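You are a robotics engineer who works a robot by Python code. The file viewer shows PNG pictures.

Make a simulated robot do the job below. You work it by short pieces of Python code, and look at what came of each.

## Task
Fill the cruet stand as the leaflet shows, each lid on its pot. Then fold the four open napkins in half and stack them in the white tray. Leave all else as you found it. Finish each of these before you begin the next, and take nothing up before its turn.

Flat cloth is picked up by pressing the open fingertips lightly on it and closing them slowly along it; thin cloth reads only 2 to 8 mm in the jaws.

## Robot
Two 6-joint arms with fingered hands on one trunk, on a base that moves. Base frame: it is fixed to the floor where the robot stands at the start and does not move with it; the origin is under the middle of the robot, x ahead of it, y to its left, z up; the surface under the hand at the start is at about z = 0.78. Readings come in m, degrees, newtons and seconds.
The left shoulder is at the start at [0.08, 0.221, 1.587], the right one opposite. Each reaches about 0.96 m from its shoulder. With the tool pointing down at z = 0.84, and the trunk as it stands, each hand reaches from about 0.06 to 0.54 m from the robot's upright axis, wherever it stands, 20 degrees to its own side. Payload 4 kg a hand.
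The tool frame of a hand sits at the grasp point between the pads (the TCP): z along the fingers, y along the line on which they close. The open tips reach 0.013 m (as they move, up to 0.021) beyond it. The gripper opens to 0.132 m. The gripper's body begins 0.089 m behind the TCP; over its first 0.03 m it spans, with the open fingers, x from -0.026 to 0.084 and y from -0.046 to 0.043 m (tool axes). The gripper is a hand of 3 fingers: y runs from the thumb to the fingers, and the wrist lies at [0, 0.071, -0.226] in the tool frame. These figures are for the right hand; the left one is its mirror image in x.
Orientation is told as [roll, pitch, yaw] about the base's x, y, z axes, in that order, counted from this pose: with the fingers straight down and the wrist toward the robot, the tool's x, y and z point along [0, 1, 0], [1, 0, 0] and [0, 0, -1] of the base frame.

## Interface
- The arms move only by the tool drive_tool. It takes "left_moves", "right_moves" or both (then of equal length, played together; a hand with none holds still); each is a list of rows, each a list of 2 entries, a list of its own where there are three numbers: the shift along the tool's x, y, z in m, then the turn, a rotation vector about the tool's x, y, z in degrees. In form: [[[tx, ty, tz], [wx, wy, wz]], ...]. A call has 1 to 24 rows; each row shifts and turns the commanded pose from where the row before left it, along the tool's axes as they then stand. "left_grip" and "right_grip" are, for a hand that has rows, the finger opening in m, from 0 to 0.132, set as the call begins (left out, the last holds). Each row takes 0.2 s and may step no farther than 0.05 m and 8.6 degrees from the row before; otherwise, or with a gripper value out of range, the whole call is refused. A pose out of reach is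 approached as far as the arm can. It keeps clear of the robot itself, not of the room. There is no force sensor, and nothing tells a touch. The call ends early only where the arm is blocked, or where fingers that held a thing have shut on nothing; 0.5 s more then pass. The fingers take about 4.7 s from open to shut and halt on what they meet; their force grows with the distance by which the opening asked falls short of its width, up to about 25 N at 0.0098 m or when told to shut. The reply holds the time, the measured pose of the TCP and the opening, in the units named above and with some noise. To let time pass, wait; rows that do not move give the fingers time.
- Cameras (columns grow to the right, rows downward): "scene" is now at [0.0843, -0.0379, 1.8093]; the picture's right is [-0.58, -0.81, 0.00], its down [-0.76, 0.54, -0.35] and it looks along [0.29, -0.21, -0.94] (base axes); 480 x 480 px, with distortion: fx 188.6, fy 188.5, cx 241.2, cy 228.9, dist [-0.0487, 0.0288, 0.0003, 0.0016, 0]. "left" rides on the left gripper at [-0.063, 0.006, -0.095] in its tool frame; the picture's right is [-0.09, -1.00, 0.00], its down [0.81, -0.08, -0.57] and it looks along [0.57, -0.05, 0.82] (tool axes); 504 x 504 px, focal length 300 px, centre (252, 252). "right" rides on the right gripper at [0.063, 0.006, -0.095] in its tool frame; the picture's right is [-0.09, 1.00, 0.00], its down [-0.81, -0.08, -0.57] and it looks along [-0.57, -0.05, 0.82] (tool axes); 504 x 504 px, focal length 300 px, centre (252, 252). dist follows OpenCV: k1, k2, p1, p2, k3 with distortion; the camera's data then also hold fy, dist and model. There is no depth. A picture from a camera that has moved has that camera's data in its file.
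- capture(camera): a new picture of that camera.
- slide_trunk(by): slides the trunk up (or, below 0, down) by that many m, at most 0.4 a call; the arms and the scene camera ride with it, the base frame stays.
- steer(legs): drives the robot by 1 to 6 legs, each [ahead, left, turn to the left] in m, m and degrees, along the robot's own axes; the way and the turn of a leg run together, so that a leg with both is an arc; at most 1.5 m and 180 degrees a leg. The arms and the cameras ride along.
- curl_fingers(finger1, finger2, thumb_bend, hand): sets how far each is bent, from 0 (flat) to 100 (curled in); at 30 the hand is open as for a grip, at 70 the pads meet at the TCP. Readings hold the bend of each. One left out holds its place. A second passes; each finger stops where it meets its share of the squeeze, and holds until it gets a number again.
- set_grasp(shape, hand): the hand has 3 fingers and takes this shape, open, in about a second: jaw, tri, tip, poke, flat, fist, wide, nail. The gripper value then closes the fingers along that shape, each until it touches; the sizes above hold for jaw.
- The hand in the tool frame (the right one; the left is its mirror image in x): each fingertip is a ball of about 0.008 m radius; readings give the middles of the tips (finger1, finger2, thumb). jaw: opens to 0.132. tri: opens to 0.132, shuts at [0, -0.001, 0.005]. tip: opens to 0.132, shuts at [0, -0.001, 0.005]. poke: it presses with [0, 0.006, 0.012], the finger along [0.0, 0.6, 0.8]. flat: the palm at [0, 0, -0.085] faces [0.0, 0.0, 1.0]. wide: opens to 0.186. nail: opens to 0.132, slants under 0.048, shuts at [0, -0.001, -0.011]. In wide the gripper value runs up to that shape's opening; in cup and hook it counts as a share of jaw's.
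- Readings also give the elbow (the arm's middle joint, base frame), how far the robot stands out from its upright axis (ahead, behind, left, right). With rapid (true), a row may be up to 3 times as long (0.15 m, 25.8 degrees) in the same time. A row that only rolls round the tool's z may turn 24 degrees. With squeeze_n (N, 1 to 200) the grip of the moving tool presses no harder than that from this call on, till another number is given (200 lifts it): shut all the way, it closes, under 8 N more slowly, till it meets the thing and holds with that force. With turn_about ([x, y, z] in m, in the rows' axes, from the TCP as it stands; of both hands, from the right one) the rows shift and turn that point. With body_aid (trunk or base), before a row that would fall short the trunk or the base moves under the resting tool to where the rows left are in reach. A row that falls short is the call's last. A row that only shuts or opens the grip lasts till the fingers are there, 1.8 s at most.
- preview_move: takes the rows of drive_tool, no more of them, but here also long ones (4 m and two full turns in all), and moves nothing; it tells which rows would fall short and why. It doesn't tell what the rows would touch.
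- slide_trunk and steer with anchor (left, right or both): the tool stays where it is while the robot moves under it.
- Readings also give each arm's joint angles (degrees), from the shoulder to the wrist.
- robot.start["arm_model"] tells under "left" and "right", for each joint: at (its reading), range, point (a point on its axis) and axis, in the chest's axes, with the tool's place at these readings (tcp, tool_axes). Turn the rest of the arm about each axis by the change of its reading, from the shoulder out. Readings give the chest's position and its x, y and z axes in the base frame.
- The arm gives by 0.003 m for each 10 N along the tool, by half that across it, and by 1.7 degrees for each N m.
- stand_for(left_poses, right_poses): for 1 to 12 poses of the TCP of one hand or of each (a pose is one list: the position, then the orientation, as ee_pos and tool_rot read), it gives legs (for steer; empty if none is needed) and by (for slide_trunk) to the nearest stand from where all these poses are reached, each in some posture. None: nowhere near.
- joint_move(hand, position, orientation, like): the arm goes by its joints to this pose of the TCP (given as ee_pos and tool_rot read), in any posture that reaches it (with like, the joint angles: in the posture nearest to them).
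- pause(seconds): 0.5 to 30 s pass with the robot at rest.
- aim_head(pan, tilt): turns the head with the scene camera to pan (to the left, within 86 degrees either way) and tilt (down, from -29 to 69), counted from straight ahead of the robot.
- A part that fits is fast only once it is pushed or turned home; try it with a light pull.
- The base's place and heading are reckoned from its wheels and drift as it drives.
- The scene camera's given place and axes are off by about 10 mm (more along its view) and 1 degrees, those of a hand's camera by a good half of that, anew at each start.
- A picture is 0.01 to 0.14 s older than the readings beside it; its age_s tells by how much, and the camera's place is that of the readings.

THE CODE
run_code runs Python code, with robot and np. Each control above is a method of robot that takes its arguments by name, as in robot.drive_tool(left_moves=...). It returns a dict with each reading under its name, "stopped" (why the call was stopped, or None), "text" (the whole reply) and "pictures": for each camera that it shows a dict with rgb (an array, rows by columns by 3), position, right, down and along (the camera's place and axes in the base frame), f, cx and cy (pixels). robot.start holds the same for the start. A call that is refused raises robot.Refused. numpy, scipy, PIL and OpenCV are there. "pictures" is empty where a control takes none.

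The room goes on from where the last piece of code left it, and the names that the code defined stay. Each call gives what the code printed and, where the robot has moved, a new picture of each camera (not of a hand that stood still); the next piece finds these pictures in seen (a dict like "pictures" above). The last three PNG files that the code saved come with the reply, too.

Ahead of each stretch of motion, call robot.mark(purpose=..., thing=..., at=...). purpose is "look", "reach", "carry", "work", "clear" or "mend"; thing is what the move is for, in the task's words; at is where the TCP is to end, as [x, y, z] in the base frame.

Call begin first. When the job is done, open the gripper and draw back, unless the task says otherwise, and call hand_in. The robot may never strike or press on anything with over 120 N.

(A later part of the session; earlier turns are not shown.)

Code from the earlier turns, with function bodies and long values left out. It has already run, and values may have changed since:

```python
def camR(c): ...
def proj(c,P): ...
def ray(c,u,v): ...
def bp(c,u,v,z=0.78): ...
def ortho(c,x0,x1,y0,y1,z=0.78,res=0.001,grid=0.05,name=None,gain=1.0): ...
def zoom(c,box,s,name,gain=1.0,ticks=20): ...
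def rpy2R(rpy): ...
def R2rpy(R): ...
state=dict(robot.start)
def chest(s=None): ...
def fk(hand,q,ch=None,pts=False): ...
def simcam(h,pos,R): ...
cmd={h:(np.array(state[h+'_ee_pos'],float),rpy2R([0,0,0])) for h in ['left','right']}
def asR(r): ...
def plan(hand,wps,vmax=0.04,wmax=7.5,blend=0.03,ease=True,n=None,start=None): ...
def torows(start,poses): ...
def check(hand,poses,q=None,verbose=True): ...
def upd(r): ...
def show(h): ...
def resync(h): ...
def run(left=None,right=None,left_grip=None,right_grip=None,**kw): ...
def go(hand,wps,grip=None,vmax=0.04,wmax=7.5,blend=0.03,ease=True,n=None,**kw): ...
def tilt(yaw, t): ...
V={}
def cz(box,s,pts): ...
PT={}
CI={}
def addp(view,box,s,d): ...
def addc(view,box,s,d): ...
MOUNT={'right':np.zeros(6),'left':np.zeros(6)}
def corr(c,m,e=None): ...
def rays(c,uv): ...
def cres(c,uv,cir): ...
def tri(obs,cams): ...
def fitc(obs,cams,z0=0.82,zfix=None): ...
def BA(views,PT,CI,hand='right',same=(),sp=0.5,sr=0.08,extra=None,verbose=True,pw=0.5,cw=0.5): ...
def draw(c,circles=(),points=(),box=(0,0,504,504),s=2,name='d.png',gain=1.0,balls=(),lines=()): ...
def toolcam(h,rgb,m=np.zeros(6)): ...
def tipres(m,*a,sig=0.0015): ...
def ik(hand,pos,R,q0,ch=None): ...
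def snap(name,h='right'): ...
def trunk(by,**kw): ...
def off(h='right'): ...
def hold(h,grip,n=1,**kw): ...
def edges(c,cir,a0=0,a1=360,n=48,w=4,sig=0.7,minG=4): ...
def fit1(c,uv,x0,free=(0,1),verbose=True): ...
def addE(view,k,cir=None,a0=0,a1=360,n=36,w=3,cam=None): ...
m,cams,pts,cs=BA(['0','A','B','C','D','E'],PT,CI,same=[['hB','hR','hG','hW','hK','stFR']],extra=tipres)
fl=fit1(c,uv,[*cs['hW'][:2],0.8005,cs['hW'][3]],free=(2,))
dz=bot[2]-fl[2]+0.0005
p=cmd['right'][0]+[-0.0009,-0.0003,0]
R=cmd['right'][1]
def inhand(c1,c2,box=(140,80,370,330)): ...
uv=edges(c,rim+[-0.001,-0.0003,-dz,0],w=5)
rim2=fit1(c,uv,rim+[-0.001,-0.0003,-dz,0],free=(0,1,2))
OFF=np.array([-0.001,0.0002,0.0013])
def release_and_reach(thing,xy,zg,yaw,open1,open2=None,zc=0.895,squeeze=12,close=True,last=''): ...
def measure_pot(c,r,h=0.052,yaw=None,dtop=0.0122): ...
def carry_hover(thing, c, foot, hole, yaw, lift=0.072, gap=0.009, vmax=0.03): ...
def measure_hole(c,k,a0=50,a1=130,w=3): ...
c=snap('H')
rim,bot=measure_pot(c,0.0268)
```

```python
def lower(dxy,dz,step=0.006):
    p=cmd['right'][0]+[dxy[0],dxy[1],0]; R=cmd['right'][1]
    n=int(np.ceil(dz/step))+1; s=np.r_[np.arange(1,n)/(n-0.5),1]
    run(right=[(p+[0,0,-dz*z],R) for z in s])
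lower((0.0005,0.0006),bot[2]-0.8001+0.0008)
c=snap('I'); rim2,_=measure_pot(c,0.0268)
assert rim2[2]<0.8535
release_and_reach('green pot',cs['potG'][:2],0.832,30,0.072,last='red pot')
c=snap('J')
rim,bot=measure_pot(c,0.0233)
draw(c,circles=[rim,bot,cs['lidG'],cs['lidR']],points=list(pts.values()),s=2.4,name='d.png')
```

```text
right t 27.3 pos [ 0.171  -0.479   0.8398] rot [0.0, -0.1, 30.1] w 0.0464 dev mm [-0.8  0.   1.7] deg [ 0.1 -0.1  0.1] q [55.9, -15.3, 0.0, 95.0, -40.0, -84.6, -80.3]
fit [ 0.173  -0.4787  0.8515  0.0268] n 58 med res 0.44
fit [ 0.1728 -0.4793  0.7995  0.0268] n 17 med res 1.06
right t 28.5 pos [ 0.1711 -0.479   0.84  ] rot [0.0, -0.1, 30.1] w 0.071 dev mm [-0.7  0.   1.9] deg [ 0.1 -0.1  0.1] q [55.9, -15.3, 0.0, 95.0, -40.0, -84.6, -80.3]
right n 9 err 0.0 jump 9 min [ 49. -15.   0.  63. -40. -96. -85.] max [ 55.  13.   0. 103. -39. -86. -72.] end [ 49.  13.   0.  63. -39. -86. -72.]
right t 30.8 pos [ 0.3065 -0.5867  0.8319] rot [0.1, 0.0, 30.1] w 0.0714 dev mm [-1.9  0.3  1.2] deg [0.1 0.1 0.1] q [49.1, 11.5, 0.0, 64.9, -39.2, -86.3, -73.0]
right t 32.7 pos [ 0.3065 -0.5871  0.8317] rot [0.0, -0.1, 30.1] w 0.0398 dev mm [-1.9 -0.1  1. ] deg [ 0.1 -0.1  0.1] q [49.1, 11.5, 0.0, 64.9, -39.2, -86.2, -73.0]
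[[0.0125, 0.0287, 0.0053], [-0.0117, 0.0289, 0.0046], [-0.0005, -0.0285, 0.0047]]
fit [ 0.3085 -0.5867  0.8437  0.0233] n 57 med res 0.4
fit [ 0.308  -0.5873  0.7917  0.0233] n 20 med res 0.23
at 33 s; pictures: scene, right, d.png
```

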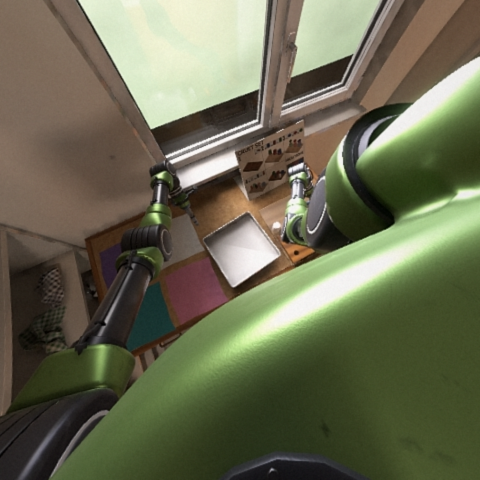

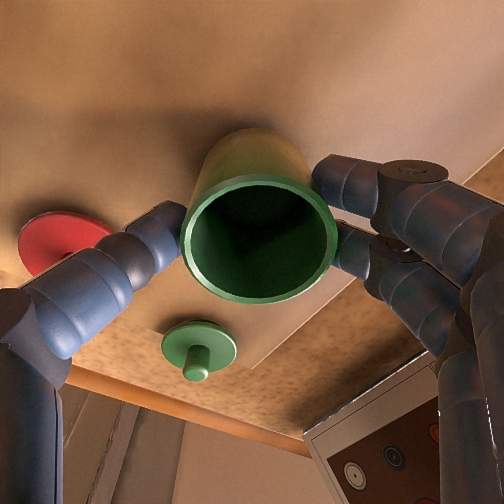

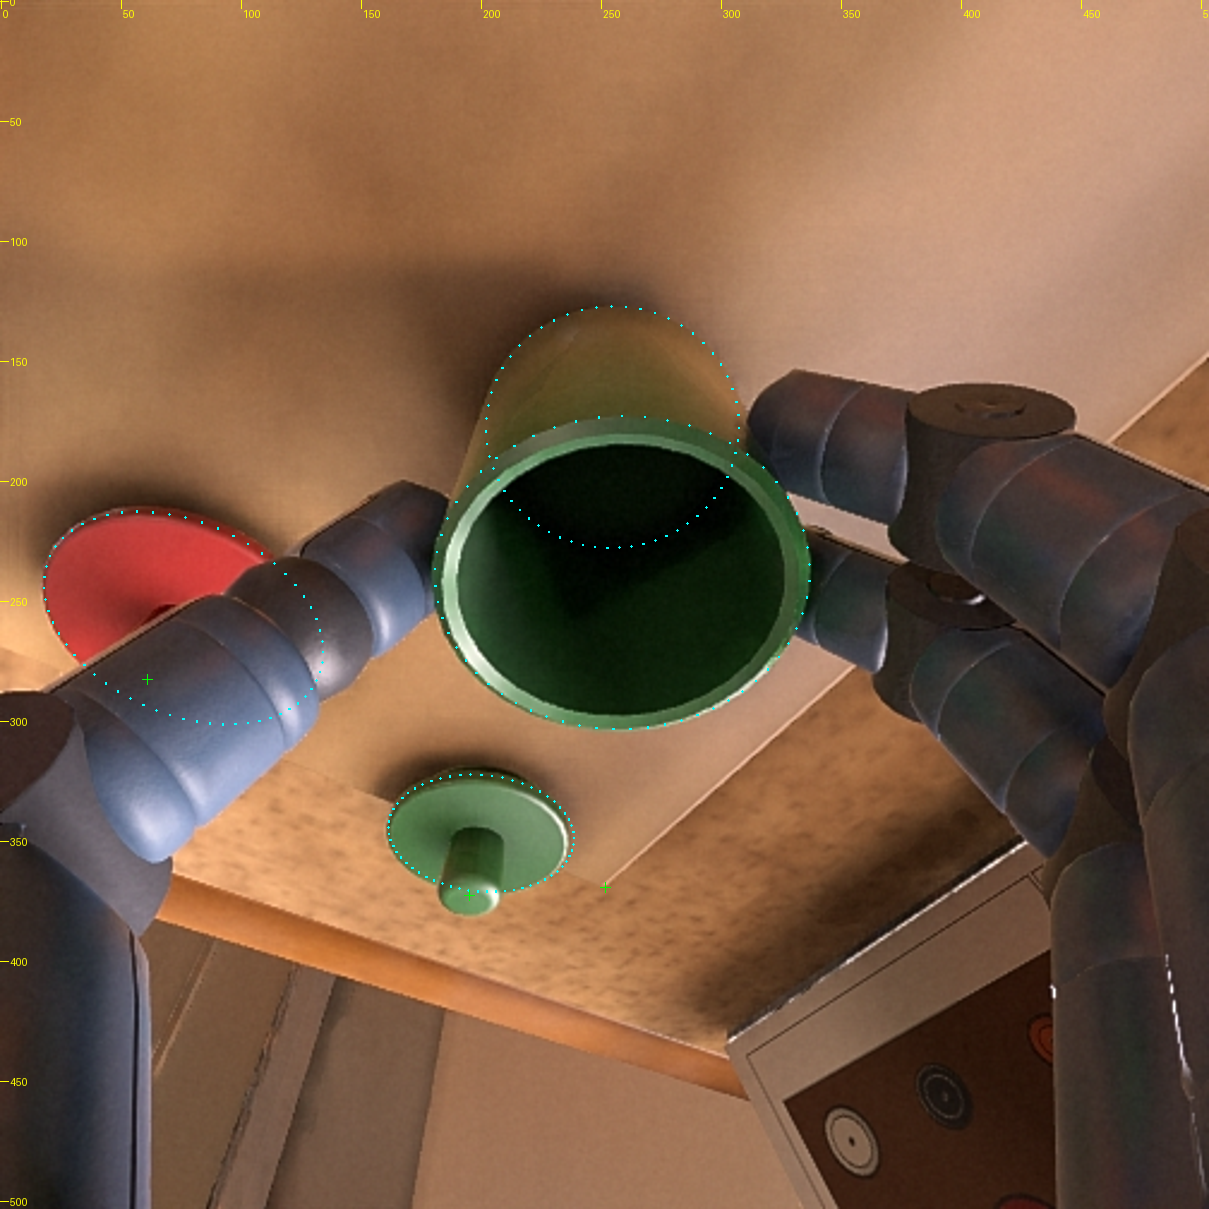

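```python
tc=toolcam('right',None,MOUNT['right'])
def onx(u,v,x):
    d=rays(tc,[(u,v)])[0]; return tc['position']+d*(x-tc['position'][0])/d[0]
print('f1 pin',onx(413,170,0.022),'outer',onx(448,173,0.022),onx(504,203,0.014),'thumb',onx(20,290,0.0),onx(110,234,0.0))
cH=corr(V['H'],MOUNT['right']); addE('H','hG'); addE('H','hK'); addE('H','hW'); addE('F','hR'); addE('F','hW')
m,cams,pts,cs=BA(['0','A','B','C','D','E','F','H'],PT,CI,same=[['hB','hR','hG','hW','hK','stFR']],extra=tipres,verbose=False); MOUNT['right']=m; print(m,[(k,cs[k]) for k in cs if k[0]=='h'])
c=corr(V['J'],m); rim,bot=measure_pot(c,0.0233)
carry_hover('green pot',c,(rim+bot)/2-[0,0,0.026,0],cs['hG'],45,lift=0.077)
c=snap('K')
rim,bot=measure_pot(c,0.0233); hh=measure_hole(c,'hG'); print(cs['hG'])
draw(c,circles=[rim,bot]+[cs[k] for k in cs if k[0]=='h'],s=2.4,name='d.png')
```

```text
f1 pin [ 0.022   0.0392 -0.0181] outer [ 0.022   0.0454 -0.0215] [ 0.014   0.0596 -0.0227] thumb [ 0.     -0.0638 -0.0253] [ 0.     -0.0494  0.0017]
[-0.5837  6.2418 15.1164  0.0308  0.1469 -0.2905] [('hB', array([ 0.1592, -0.5628,  0.8157,  0.031 ])), ('hR', array([ 0.1726, -0.4791,  0.8157,  0.0279])), ('hG', array([ 0.1857, -0.395 ,  0.8157,  0.0247])), ('hW', array([ 0.0782, -0.5501,  0.8157,  0.0212])), ('hK', array([ 0.0914, -0.4661,  0.8157,  0.0177]))]
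fit [ 0.3085 -0.5867  0.8437  0.0233] n 57 med res 0.44
fit [ 0.308  -0.5873  0.7917  0.0233] n 20 med res 0.23
right n 13 err 0.0 jump 7 min [ 39. -27.   0.  67. -40. -97. -86.] max [ 49.  11.   0. 114. -39. -87. -74.] end [ 39. -26.   0. 107. -40. -87. -79.]
t: 35.5
left_ee_pos: [0.5623, -0.0538, 0.953]
left_tool_rot: [0.1, 0.1, 0.0]
left_gripper_width: 0.1318
left_shape: jaw
left_bend: [30.0, 30.0, 30.0]
left_fingertips: [[-0.0117, 0.0738, 0.0051], [0.0126, 0.0743, 0.0051], [0.0005, -0.0754, 0.0041]]
left_joint angles: [-26.4, 45.1, 0.0, 31.1, 17.9, -112.1, 27.8]
left_elbow: [0.342, 0.091, 1.299]
right_ee_pos: [0.1986, -0.4171, 0.9084]
right_tool_rot: [0.0, 0.3, 43.1]
right_gripper_width: 0.0398
right_shape: jaw
right_bend: [58.0, 58.0, 58.0]
right_fingertips: [[0.0116, 0.027, 0.0052], [-0.0118, 0.0283, 0.0044], [-0.0005, -0.0282, 0.0035]]
right_joint angles: [40.9, -24.1, 0.0, 113.1, -40.1, -93.0, -84.6]
right_elbow: [-0.009, -0.143, 1.179]
right hand out of reach, approached as far as the arm can: row 11 (row 11: the arm would meet the robot's body; short by 0.023 m and 1.0 degrees)
right joints allow a turn about the tool's z of: [30.0, 0.0]
trunk travel left (down, up): [-0.789, 0.051]
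robot x, y, heading: [0.004, -0.0027, 0.1]
stands out: [0.7, 0.29, 0.32, 0.47]
chest position: [0.0033, -0.0017, 1.5365]
chest axes: [[1.0, 0.0, -0.0022], [0.0, 1.0, 0.0011], [0.0022, -0.0011, 1.0]]
head pan, tilt: [-35.5, 69.1]
right t 35.5 pos [ 0.1986 -0.4171  0.9084] rot [0.0, 0.3, 43.1] w 0.0398 dev mm [ 13.7 -21.2  45.4] deg [-0.2  0.2 -1.9] q [40.9, -24.1, 0.0, 113.1, -40.1, -93.0, -84.6]
fit [ 0.2005 -0.4173  0.9192  0.0233] n 52 med res 0.47
fit [ 0.2    -0.4175  0.8672  0.0233] n 20 med res 0.22
fit [ 0.1857 -0.3952  0.8157  0.0247] n 20 med res 0.22
[ 0.1857 -0.395   0.8157  0.0247]
at 36 s; pictures: scene, right, d.png
```

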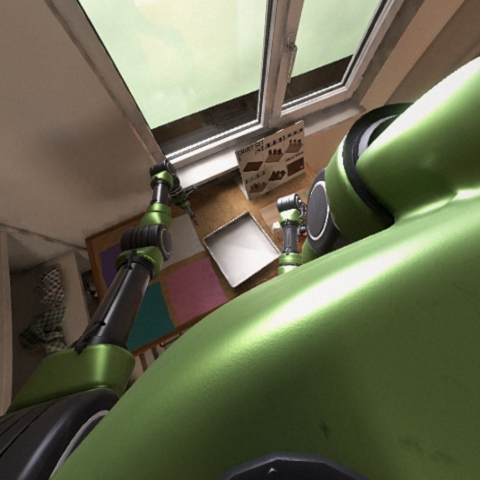

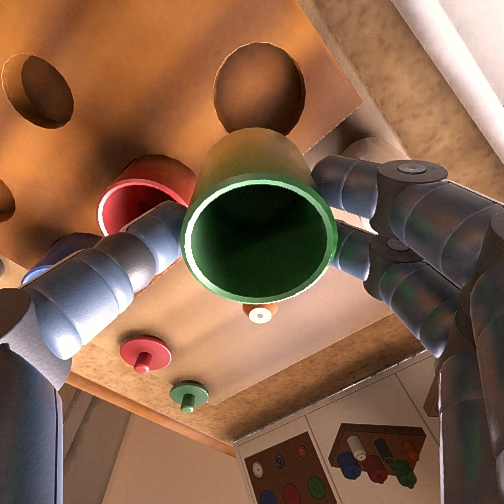

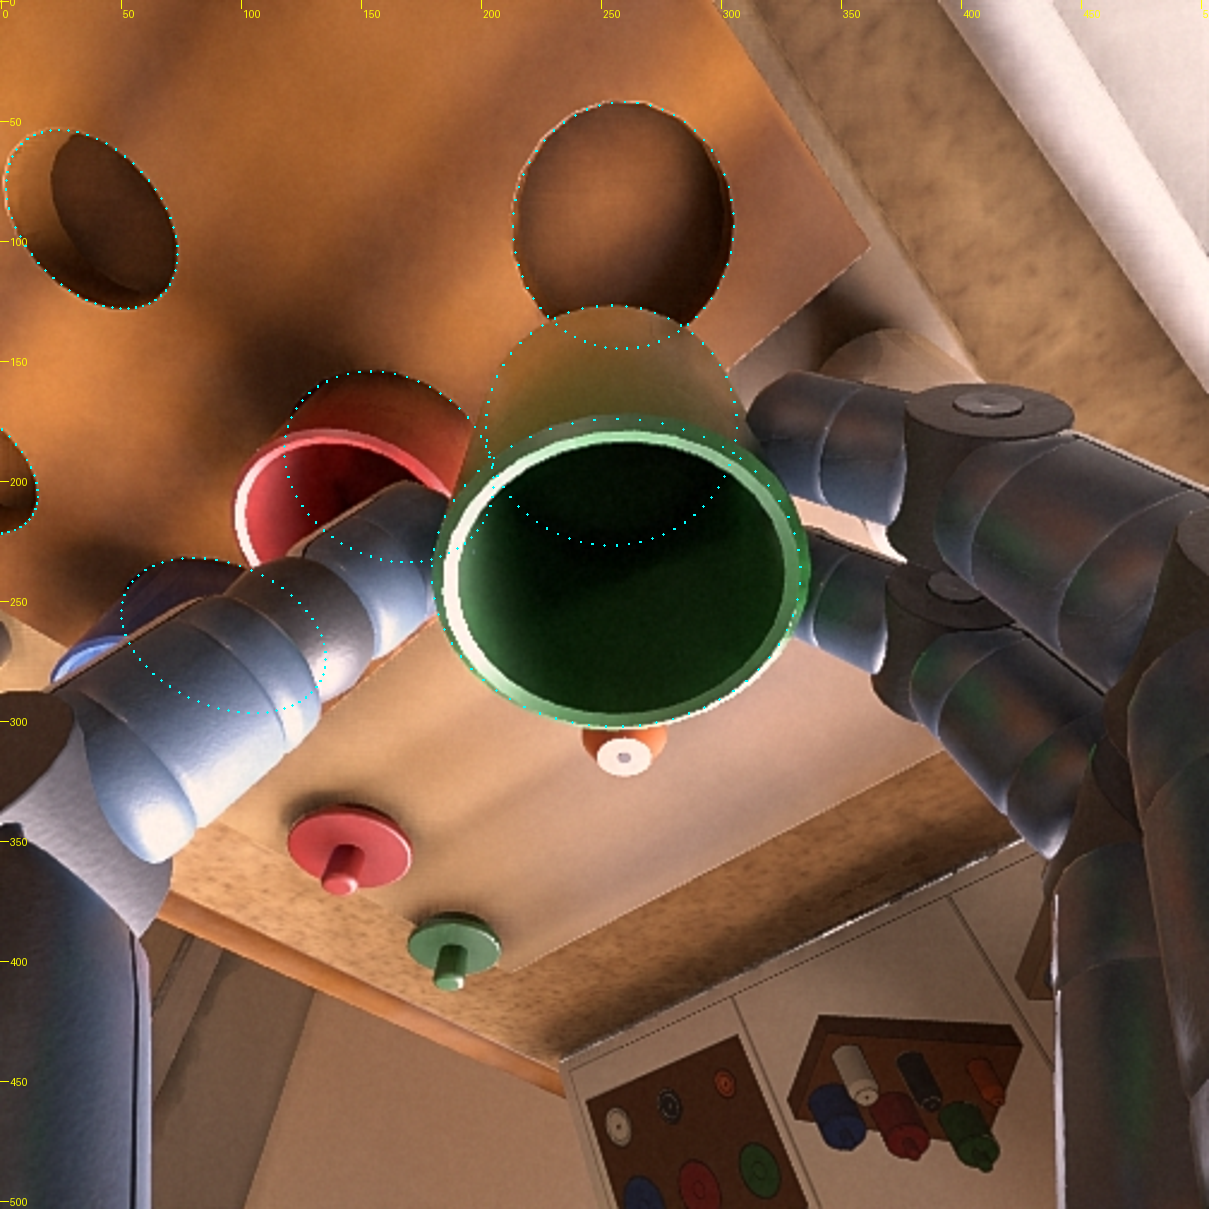

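```python
resync('right')
def pv(hand,wps,full=False):
    ps=[(np.array(w[0],float),asR(w[1])) for w in wps]
    t=robot.preview_move(**{hand+'_moves':torows(cmd[hand],ps)})['text']
    return t if full else t.split('\n')[0]
for yaw in (35,25,15,5,-5):
    for z in (0.875,0.84):
        print(yaw,z,pv('right',[((0.1857,-0.395,z),(0,0,yaw))]))
for yaw in (45,15,-15):
    print('hO',yaw,pv('right',[((0.105,-0.382,0.86),(0,0,yaw))]))
    print('hK',yaw,pv('right',[((0.0914,-0.466,0.86),(0,0,yaw))]))
```

```text
35 0.875 right hand would fall short: row 1 (row 1: the arm would meet the robot's body; short by 0.036 m and 7.0 degrees; the last pose is in reach with the trunk moved by 0.05 m; with body_aid the robot looks for a place from which the rows are in reach)
35 0.84 every row is in reach
25 0.875 every row is in reach
25 0.84 every row is in reach
15 0.875 every row is in reach
15 0.84 every row is in reach
5 0.875 every row is in reach
5 0.84 every row is in reach
-5 0.875 every row is in reach
-5 0.84 every row is in reach
hO 45 right hand would fall short: row 1 (row 1: the arm would meet the robot's body; short by 0.11 m and 2.0 degrees; no clear posture reaches the last pose from here; it does with the base 0.1 m ahead and 0.0 to the left; it does with the tool turned by [15.0, 0.0, 0.0] degrees about the base axes; with body_aid the robot looks for a place from which the rows are in reach)
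hK 45 right hand would fall short: row 1 (row 1: the arm would meet the robot's body; short by 0.123 m and 2.0 degrees; another posture of the arm reaches the last pose; with body_aid the robot looks for a place from which the rows are in reach)
hO 15 right hand would fall short: row 1 (row 1: the arm would meet the robot's body; short by 0.109 m and 27.0 degrees; the last pose is in reach with the trunk moved by 0.05 m; with body_aid the robot looks for a place from which the rows are in reach)
hK 15 right hand would fall short: row 1 (row 1: the arm would meet the robot's body; short by 0.115 m and 25.0 degrees; another posture of the arm reaches the last pose; with body_aid the robot looks for a place from which the rows are in reach)
hO -15 right hand would fall short: row 1 (row 1: the arm would meet the robot's body; short by 0.102 m and 53.0 degrees; another posture of the arm reaches the last pose; with body_aid the robot looks for a place from which the rows are in reach)
hK -15 every row is in reach
at 36 s; pictures: scene
```

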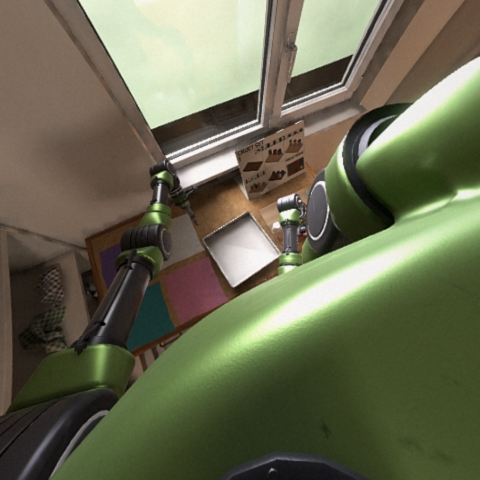

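```python
def pvrows(hand,ps):
    ok=True; st=cmd[hand]
    ps=ps if len(ps)<=24 else [ps[i] for i in np.linspace(0,len(ps)-1,24).round().astype(int)]
    t=robot.preview_move(**{hand+'_moves':torows(st,ps)})['text']
    if not t.startswith('every row'): print(t); ok=False
    return ok
def goc(hand,wps,grip=None,vmax=0.035,wmax=7.5,blend=0.025,**kw):
    ps=plan(hand,wps,vmax=vmax,wmax=wmax,blend=blend); q,e=check(hand,ps); assert pvrows(hand,ps)
    return run(**{hand:ps,hand+'_grip':grip},**kw)
ft=c['R'].T@(np.array([0.2004,-0.4173,0.868])-c['tcp']); R=rpy2R([0,0,25])
t=np.array([0.1857,-0.3951,0.8247])-R@ft
robot.mark(purpose='carry',thing='green pot',at=[0.184,-0.395,0.84])
goc('right',[(t+[0,0,0.022],R),(t,R)],blend=0.015)
c=snap('K2')
rim,bot=measure_pot(c,0.0233); hh=measure_hole(c,'hG'); print(cs['hG'])
draw(c,circles=[rim,bot]+[cs[k] for k in cs if k[0]=='h'],s=2.4,name='d.png')
```

```text
right n 4 err 0.0 jump 7 min [  40.  -24.    0.  105.  -40. -101.  -81.] max [ 41. -23.   0. 112. -36. -95. -66.] end [ 41. -23.   0. 105. -36. -99. -66.]
right t 36.8 pos [ 0.1841 -0.3951  0.8654] rot [0.3, -0.3, 25.1] w 0.0398 dev mm [ 0.2 -0.7  0.3] deg [ 0.4 -0.1  0.1] q [41.3, -23.4, 0.0, 105.4, -36.1, -98.5, -66.6]
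fit [ 0.1859 -0.3952  0.8766  0.0233] n 51 med res 0.44
fit [ 0.1855 -0.3955  0.8246  0.0233] n 20 med res 0.38
fit [ 0.1856 -0.395   0.8157  0.0247] n 20 med res 0.25
[ 0.1857 -0.395   0.8157  0.0247]
at 37 s; pictures: scene, right, d.png
```

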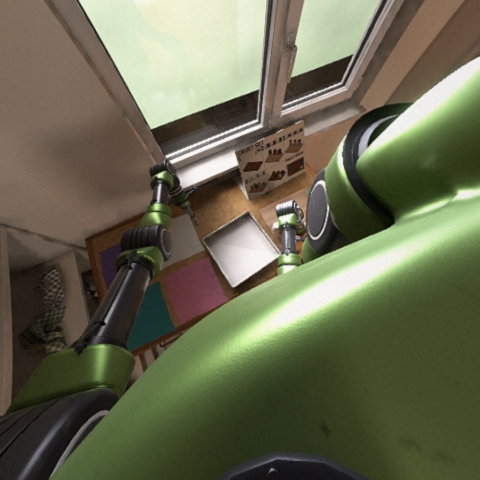

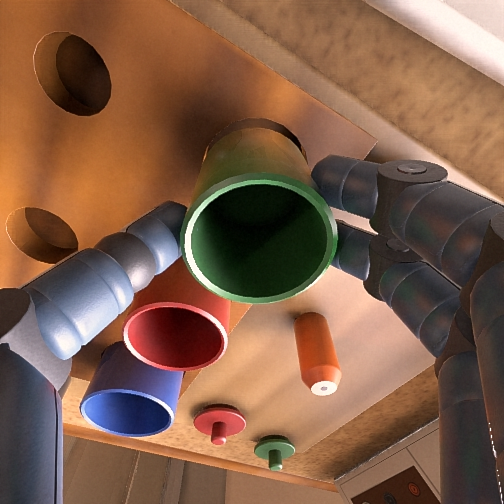

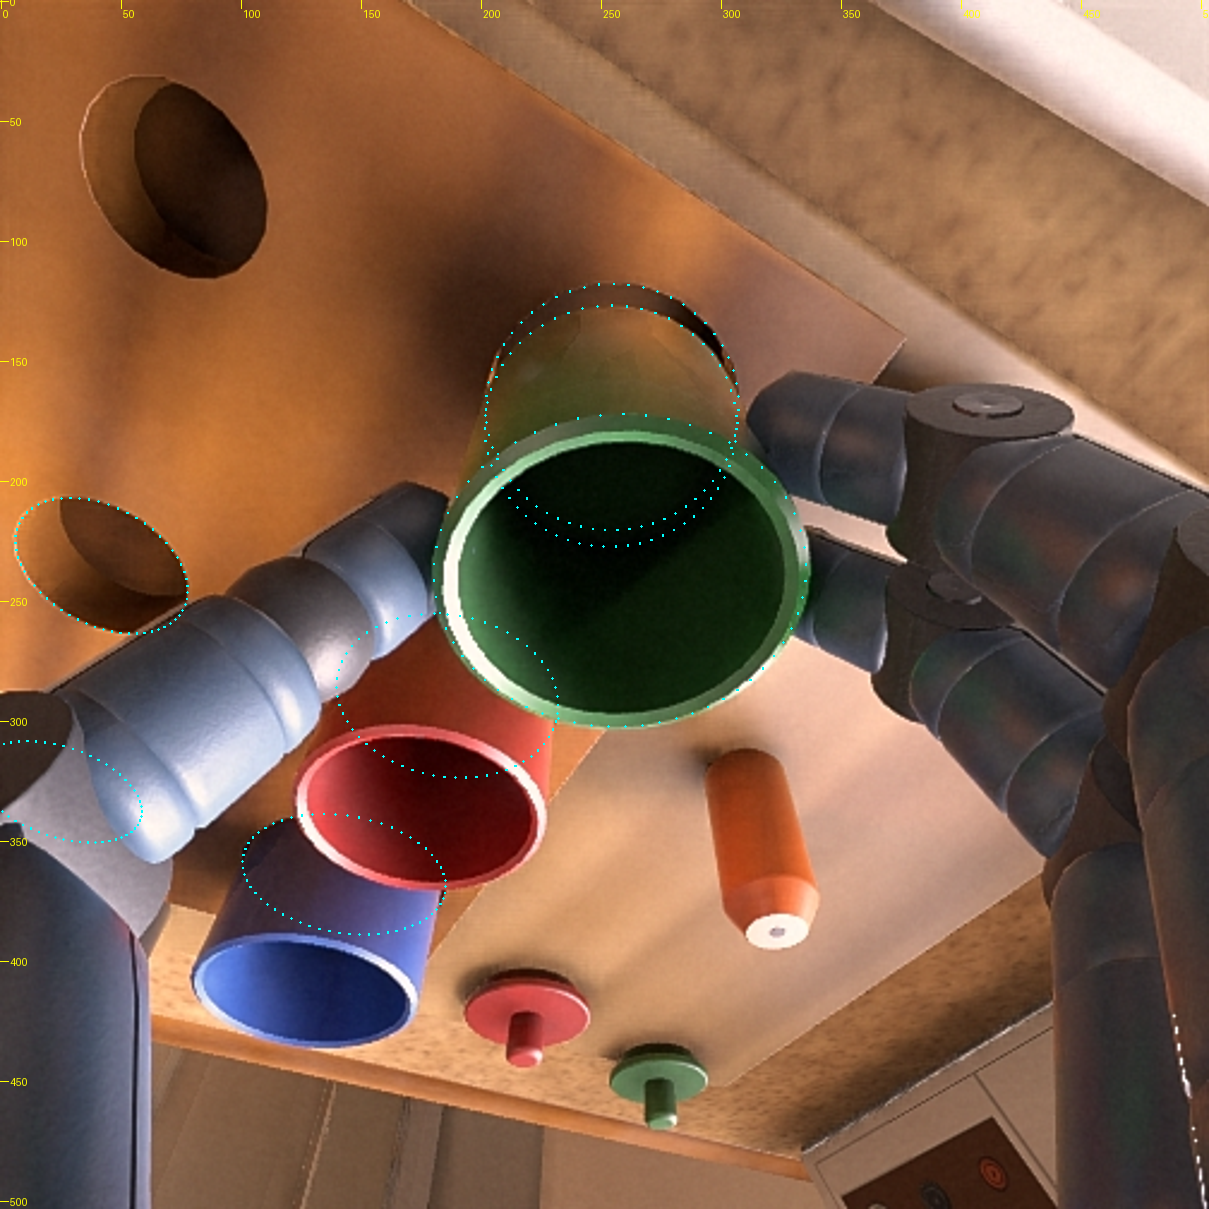

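```python
hO=fit1(c,np.array(cz((0,0),2.4,[(148,75),(80,160),(267,205),(205,278)])),[0.105,-0.382,0.8157,0.0145],free=(0,1,3))
hO=fit1(c,edges(c,hO,w=3),hO,free=(0,1,3)); cs['hO']=hO; addE('K2','hO')
lower((0.0,0.0),bot[2]-0.8001+0.0008)
c=snap('K3'); rim2,_=measure_pot(c,0.0233)
cF=corr(V['F'],MOUNT['right']); cJ=corr(V['J'],MOUNT['right'])
def lidmodel(k,rk=0.007,zt=0.8165): 
    x,y,z,r=cs[k]; return [(x,y,z,r),(x,y,z-0.003,r),(x,y,z,rk),(x,y,zt-0.002,rk)]
a=draw(cF,circles=lidmodel('lidR')+lidmodel('lidG')+lidmodel('lidB'),box=(140,270,410,450),s=4.6,name='d.png')
b=draw(cJ,circles=lidmodel('lidG'),box=(150,305,250,390),s=10,name='d2.png')
```

```text
fit [ 0.1045 -0.3821  0.8157  0.0144] n 4 med res 0.29
fit [ 0.1048 -0.3822  0.8157  0.0143] n 48 med res 0.13
right t 38.4 pos [ 0.1836 -0.3951  0.84  ] rot [0.3, -0.4, 25.1] w 0.0398 dev mm [-0.3 -0.7  0.2] deg [ 0.4 -0.2  0.1] q [41.4, -22.3, 0.0, 100.3, -35.8, -95.2, -64.4]
fit [ 0.1854 -0.3949  0.8516  0.0233] n 57 med res 0.41
fit [ 0.1859 -0.3957  0.7996  0.0233] n 6 med res 0.38
at 38 s; pictures: scene, right, d.png, d2.png
```

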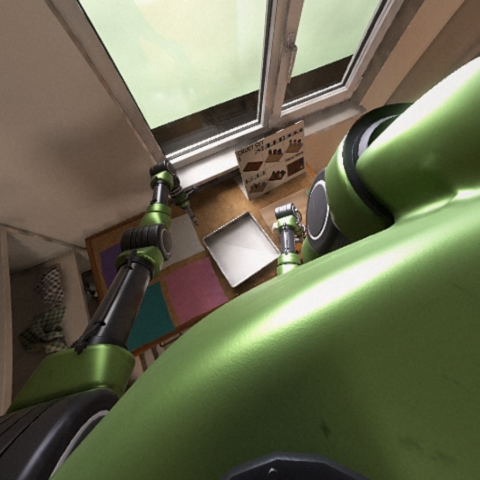

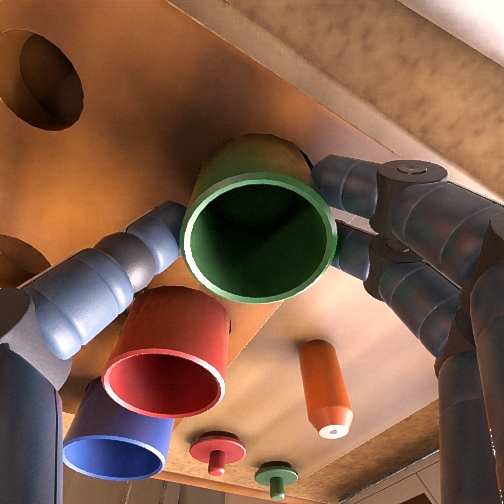

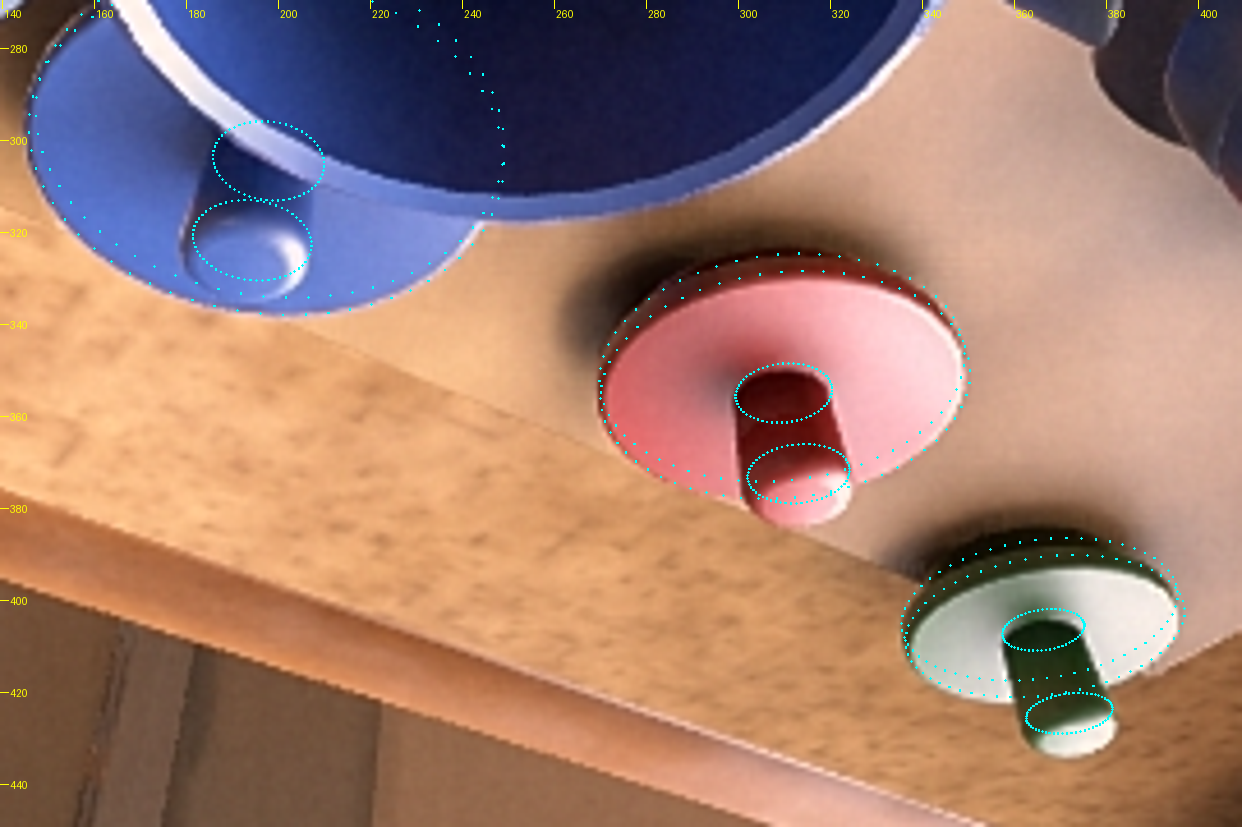

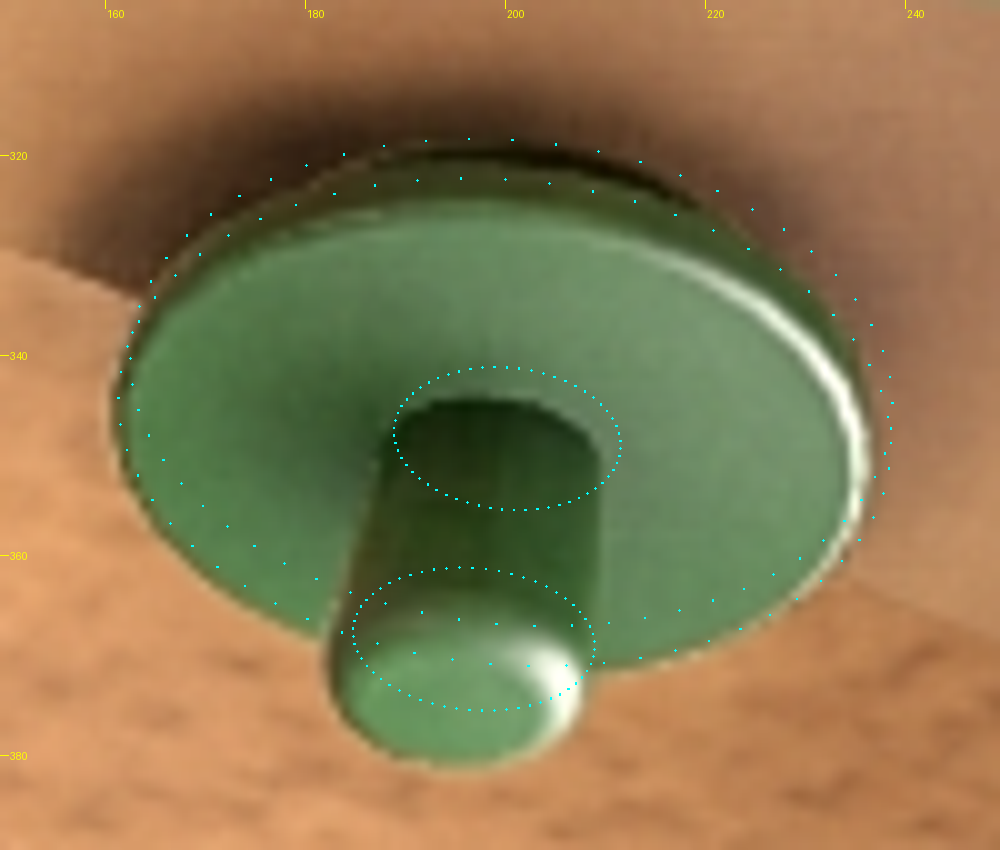

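```python
p=cmd['right'][0]
R=rpy2R([0,0,30]); kb=np.array([0.1617,-0.6442,0.8425])-R@[0,0.0025,0]
ps=plan('right',[([p[0],p[1],0.885],None),([kb[0],kb[1],0.885],R),(kb,R)],vmax=0.035,blend=0.02); check('right',ps); assert pvrows('right',ps)
robot.mark(purpose='clear',thing='green pot',at=list(p+[0,0,0.04]))
hold('right',0.06)
run(right=ps[:2])
robot.mark(purpose='reach',thing='blue lid',at=[0.16,-0.645,0.816])
run(right=ps[2:],right_grip=0.026)
c=snap('M')
draw(c,circles=lidmodel('lidB',zt=0.818)+lidmodel('lidR',zt=0.818),s=2.4,name='d.png')
```

```text
right n 11 err 0.0 jump 8 min [  41.  -23.    0.   72.  -41. -100.  -95.] max [ 70.   7.   0. 108. -36. -75. -65.] end [ 70.   7.   0.  72. -41. -75. -91.]
right t 39.6 pos [ 0.1834 -0.395   0.84  ] rot [0.3, -0.4, 25.1] w 0.0593 dev mm [-0.5 -0.6  0.2] deg [ 0.4 -0.2  0.1] q [41.4, -22.3, 0.0, 100.3, -35.8, -95.2, -64.4]
right t 40.6 pos [ 0.1824 -0.4086  0.8839] rot [0.4, -0.4, 25.2] w 0.0593 dev mm [-0.1  0.1 -0.6] deg [ 0.5 -0.2 -0.1] q [44.2, -22.8, 0.0, 108.2, -37.0, -99.5, -71.1]
right t 43.0 pos [ 0.1598 -0.646   0.8419] rot [0.0, -0.2, 30.2] w 0.0246 dev mm [ 0.3 -0.6 -0.6] deg [ 0.1 -0.2  0.2] q [70.5, 6.9, 0.0, 72.6, -40.5, -75.0, -91.3]
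at 43 s; pictures: scene, right, d.png
```

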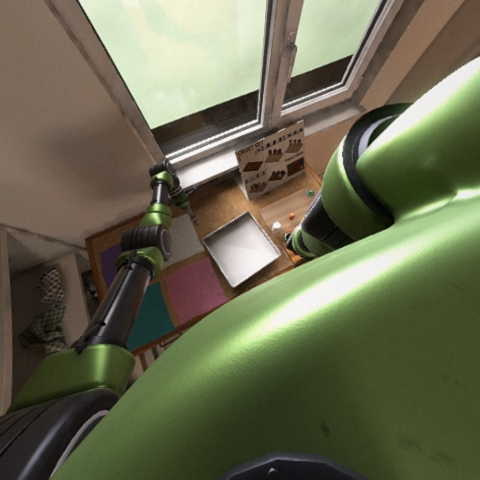

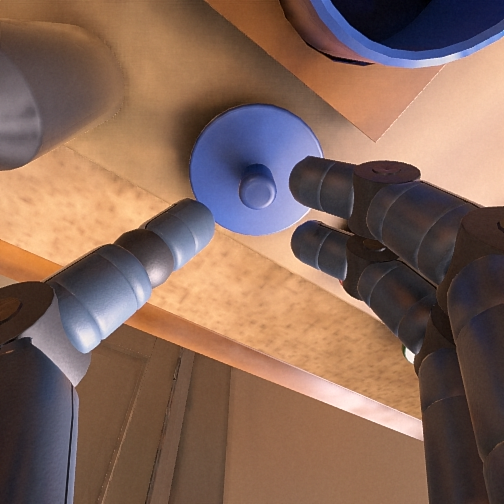

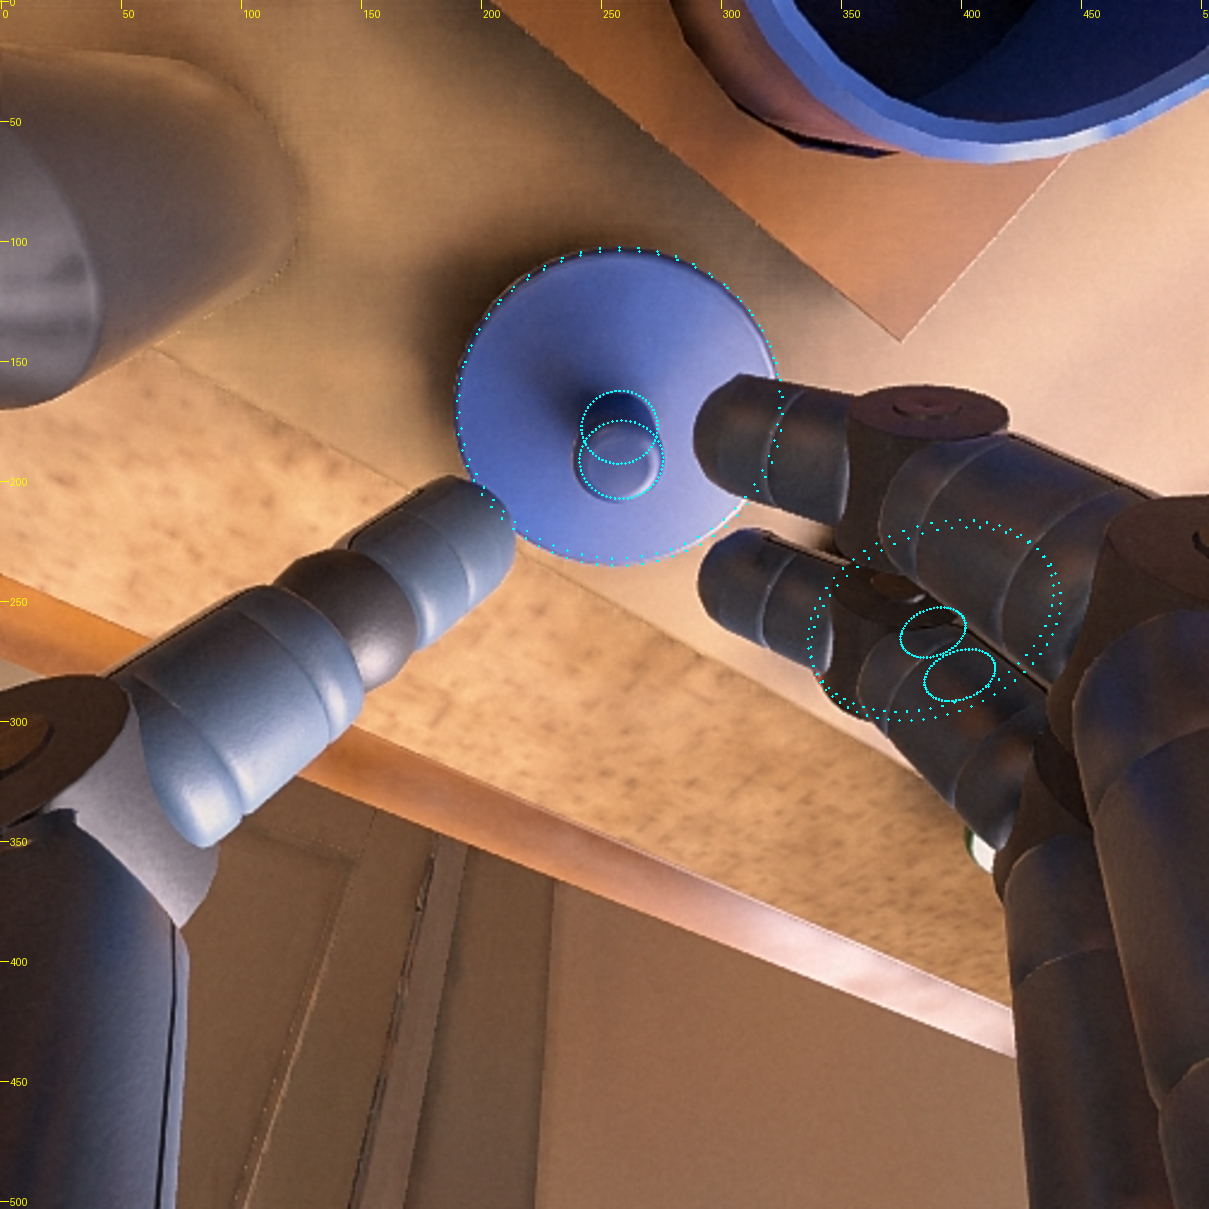

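```python
L=fit1(c,edges(c,cs['lidB'],w=3),cs['lidB'],free=(0,1,3))
d=off(); t=np.array([L[0],L[1],0.8168])-R@[0,0.002,0]-d
goc('right',[(t,R)],vmax=0.015)
hold('right',0.004,squeeze_n=4); print(state['right_fingertips'],state['right_bend'])
c=snap('N')
draw(c,circles=lidmodel('lidB',zt=0.818),box=(120,100,400,340),s=4,name='d.png',gain=1.2)
```

```text
fit [ 0.1616 -0.6445  0.8014  0.0295] n 43 med res 0.33
right n 3 err 0.0 jump 3 min [ 70.   8.   0.  66. -42. -74. -90.] max [ 70.   9.   0.  70. -41. -72. -87.] end [ 70.   9.   0.  66. -42. -72. -87.]
right t 43.9 pos [ 0.1595 -0.6458  0.8166] rot [0.0, -0.2, 30.2] w 0.0246 dev mm [-0.1 -0.9 -0.8] deg [ 0.1 -0.2  0.2] q [70.5, 8.3, 0.0, 66.4, -41.5, -71.4, -88.0]
right t 45.2 pos [ 0.1595 -0.6456  0.8163] rot [0.0, -0.2, 30.2] w 0.0074 dev mm [-0.1 -0.7 -1.1] deg [ 0.1 -0.2  0.2] q [70.5, 8.3, 0.0, 66.4, -41.5, -71.3, -88.0]
[[0.0123, 0.0099, 0.0051], [-0.0121, 0.0108, 0.0053], [0.0001, -0.0122, 0.0034]] [69.0, 68.0, 67.0]
at 45 s; pictures: scene, right, d.png
```

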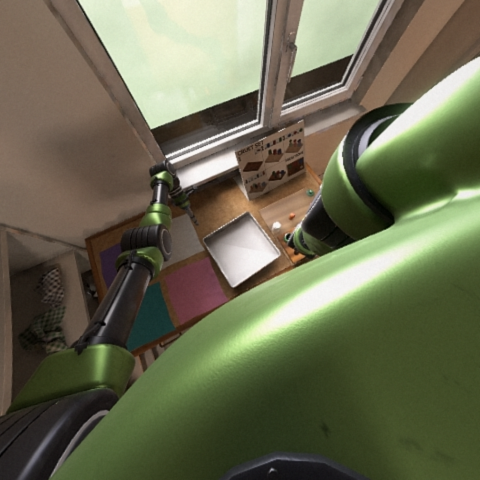

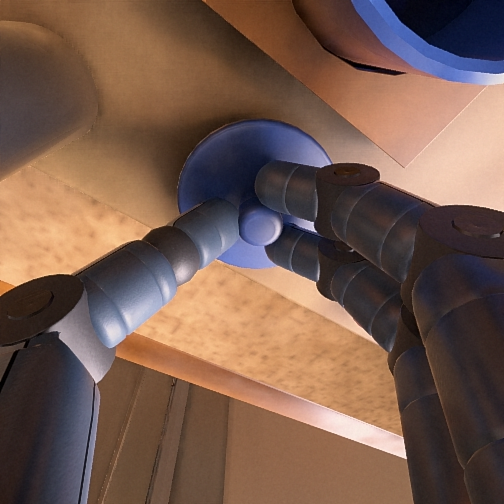

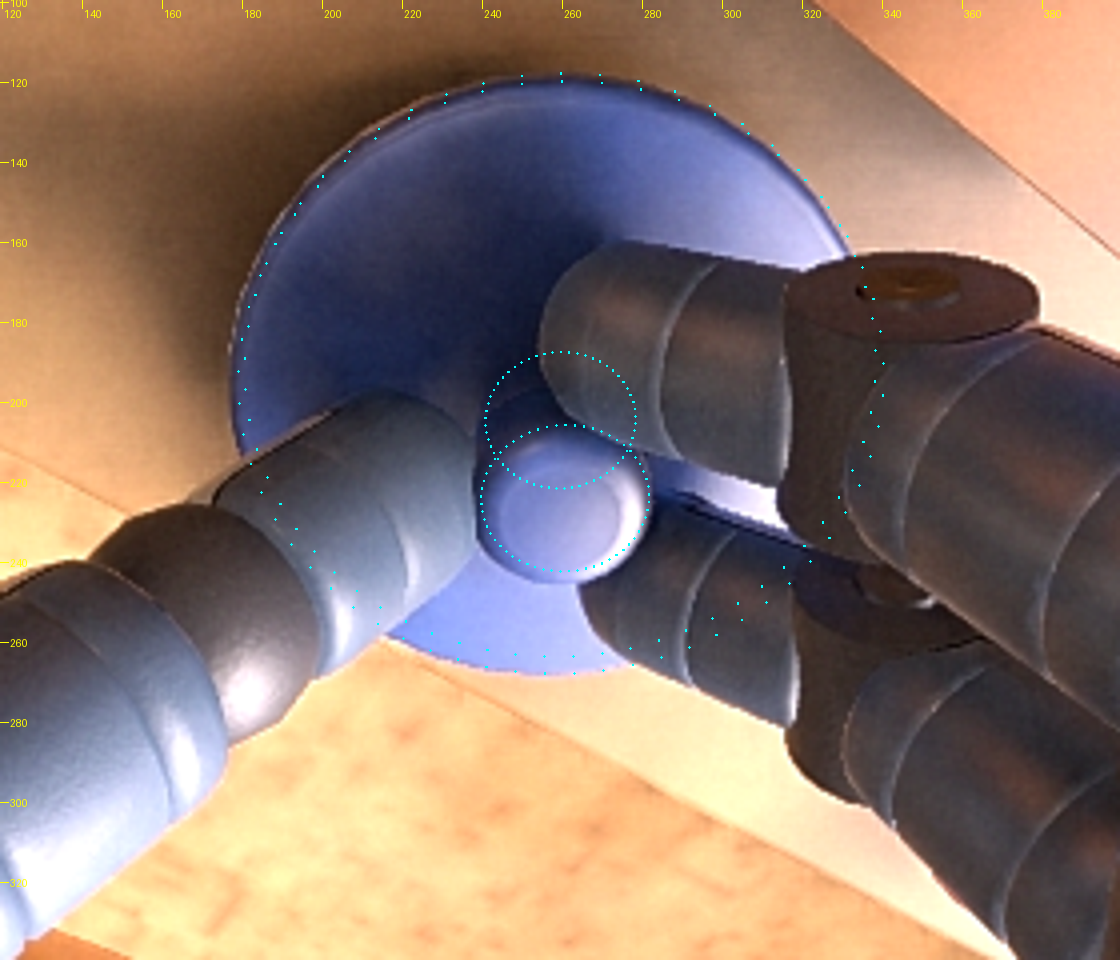

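```python
def measure_lid(c,r,x0=None):
    t=c['tcp']; yaw=R2rpy(c['R'])[2]
    x0=np.array([*(t+c['R']@[0,0.002,0.015]),r]) if x0 is None else np.array(x0)
    for w in (5,2.5):
        uv=np.vstack([edges(c,x0,yaw+35,yaw+175,30,w=w),edges(c,x0,yaw+245,yaw+280,10,w=w)]); x0=fit1(c,uv,x0,free=(0,1),verbose=w<3)
    return x0
def lid_hover(thing,c,L,pot,yaw,via=()):
    ft=c['R'].T@(L[:3]-c['tcp']); R=rpy2R([0,0,yaw]); p=cmd['right'][0]; d=off()
    t=np.array([pot[0],pot[1],0.8516+0.0097+0.007])-R@ft-d
    robot.mark(purpose='carry',thing=thing,at=[float(t[0]),float(t[1]),float(t[2]-0.013)])
    zc=t[2]+0.012
    goc('right',[([p[0],p[1],zc],None)]+[([v[0],v[1],zc],(0,0,v[2])) for v in via]+[([t[0],t[1],zc],R),(t,R)],vmax=0.028,blend=0.014)
L=measure_lid(c,0.0296)
lid_hover('blue lid',c,L,(0.1594,-0.5628),30)
c=snap('O'); L=measure_lid(c,0.0296)
draw(c,circles=[L,(0.1594,-0.5628,0.8516,0.0299),cs['hB'],cs['hR'],cs['hW']],box=(0,0,504,400),s=2.5,name='d.png')
```

```text
fit [ 0.1608 -0.6447  0.8013  0.0296] n 37 med res 0.58
right n 7 err 0.0 jump 6 min [ 65.  -6.   0.  70. -41. -86. -96.] max [ 70.   8.   0.  96. -40. -74. -90.] end [ 65.  -6.   0.  94. -40. -85. -93.]
right t 47.4 pos [ 0.1579 -0.5638  0.8839] rot [-0.1, -0.2, 30.2] w 0.0074 dev mm [-0.3 -0.8 -0.5] deg [ 0.  -0.2  0.2] q [66.1, -6.7, 0.0, 94.9, -39.7, -84.5, -93.6]
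fit [ 0.1595 -0.5629  0.8689  0.0296] n 37 med res 0.42
at 47 s; pictures: scene, right, d.png
```

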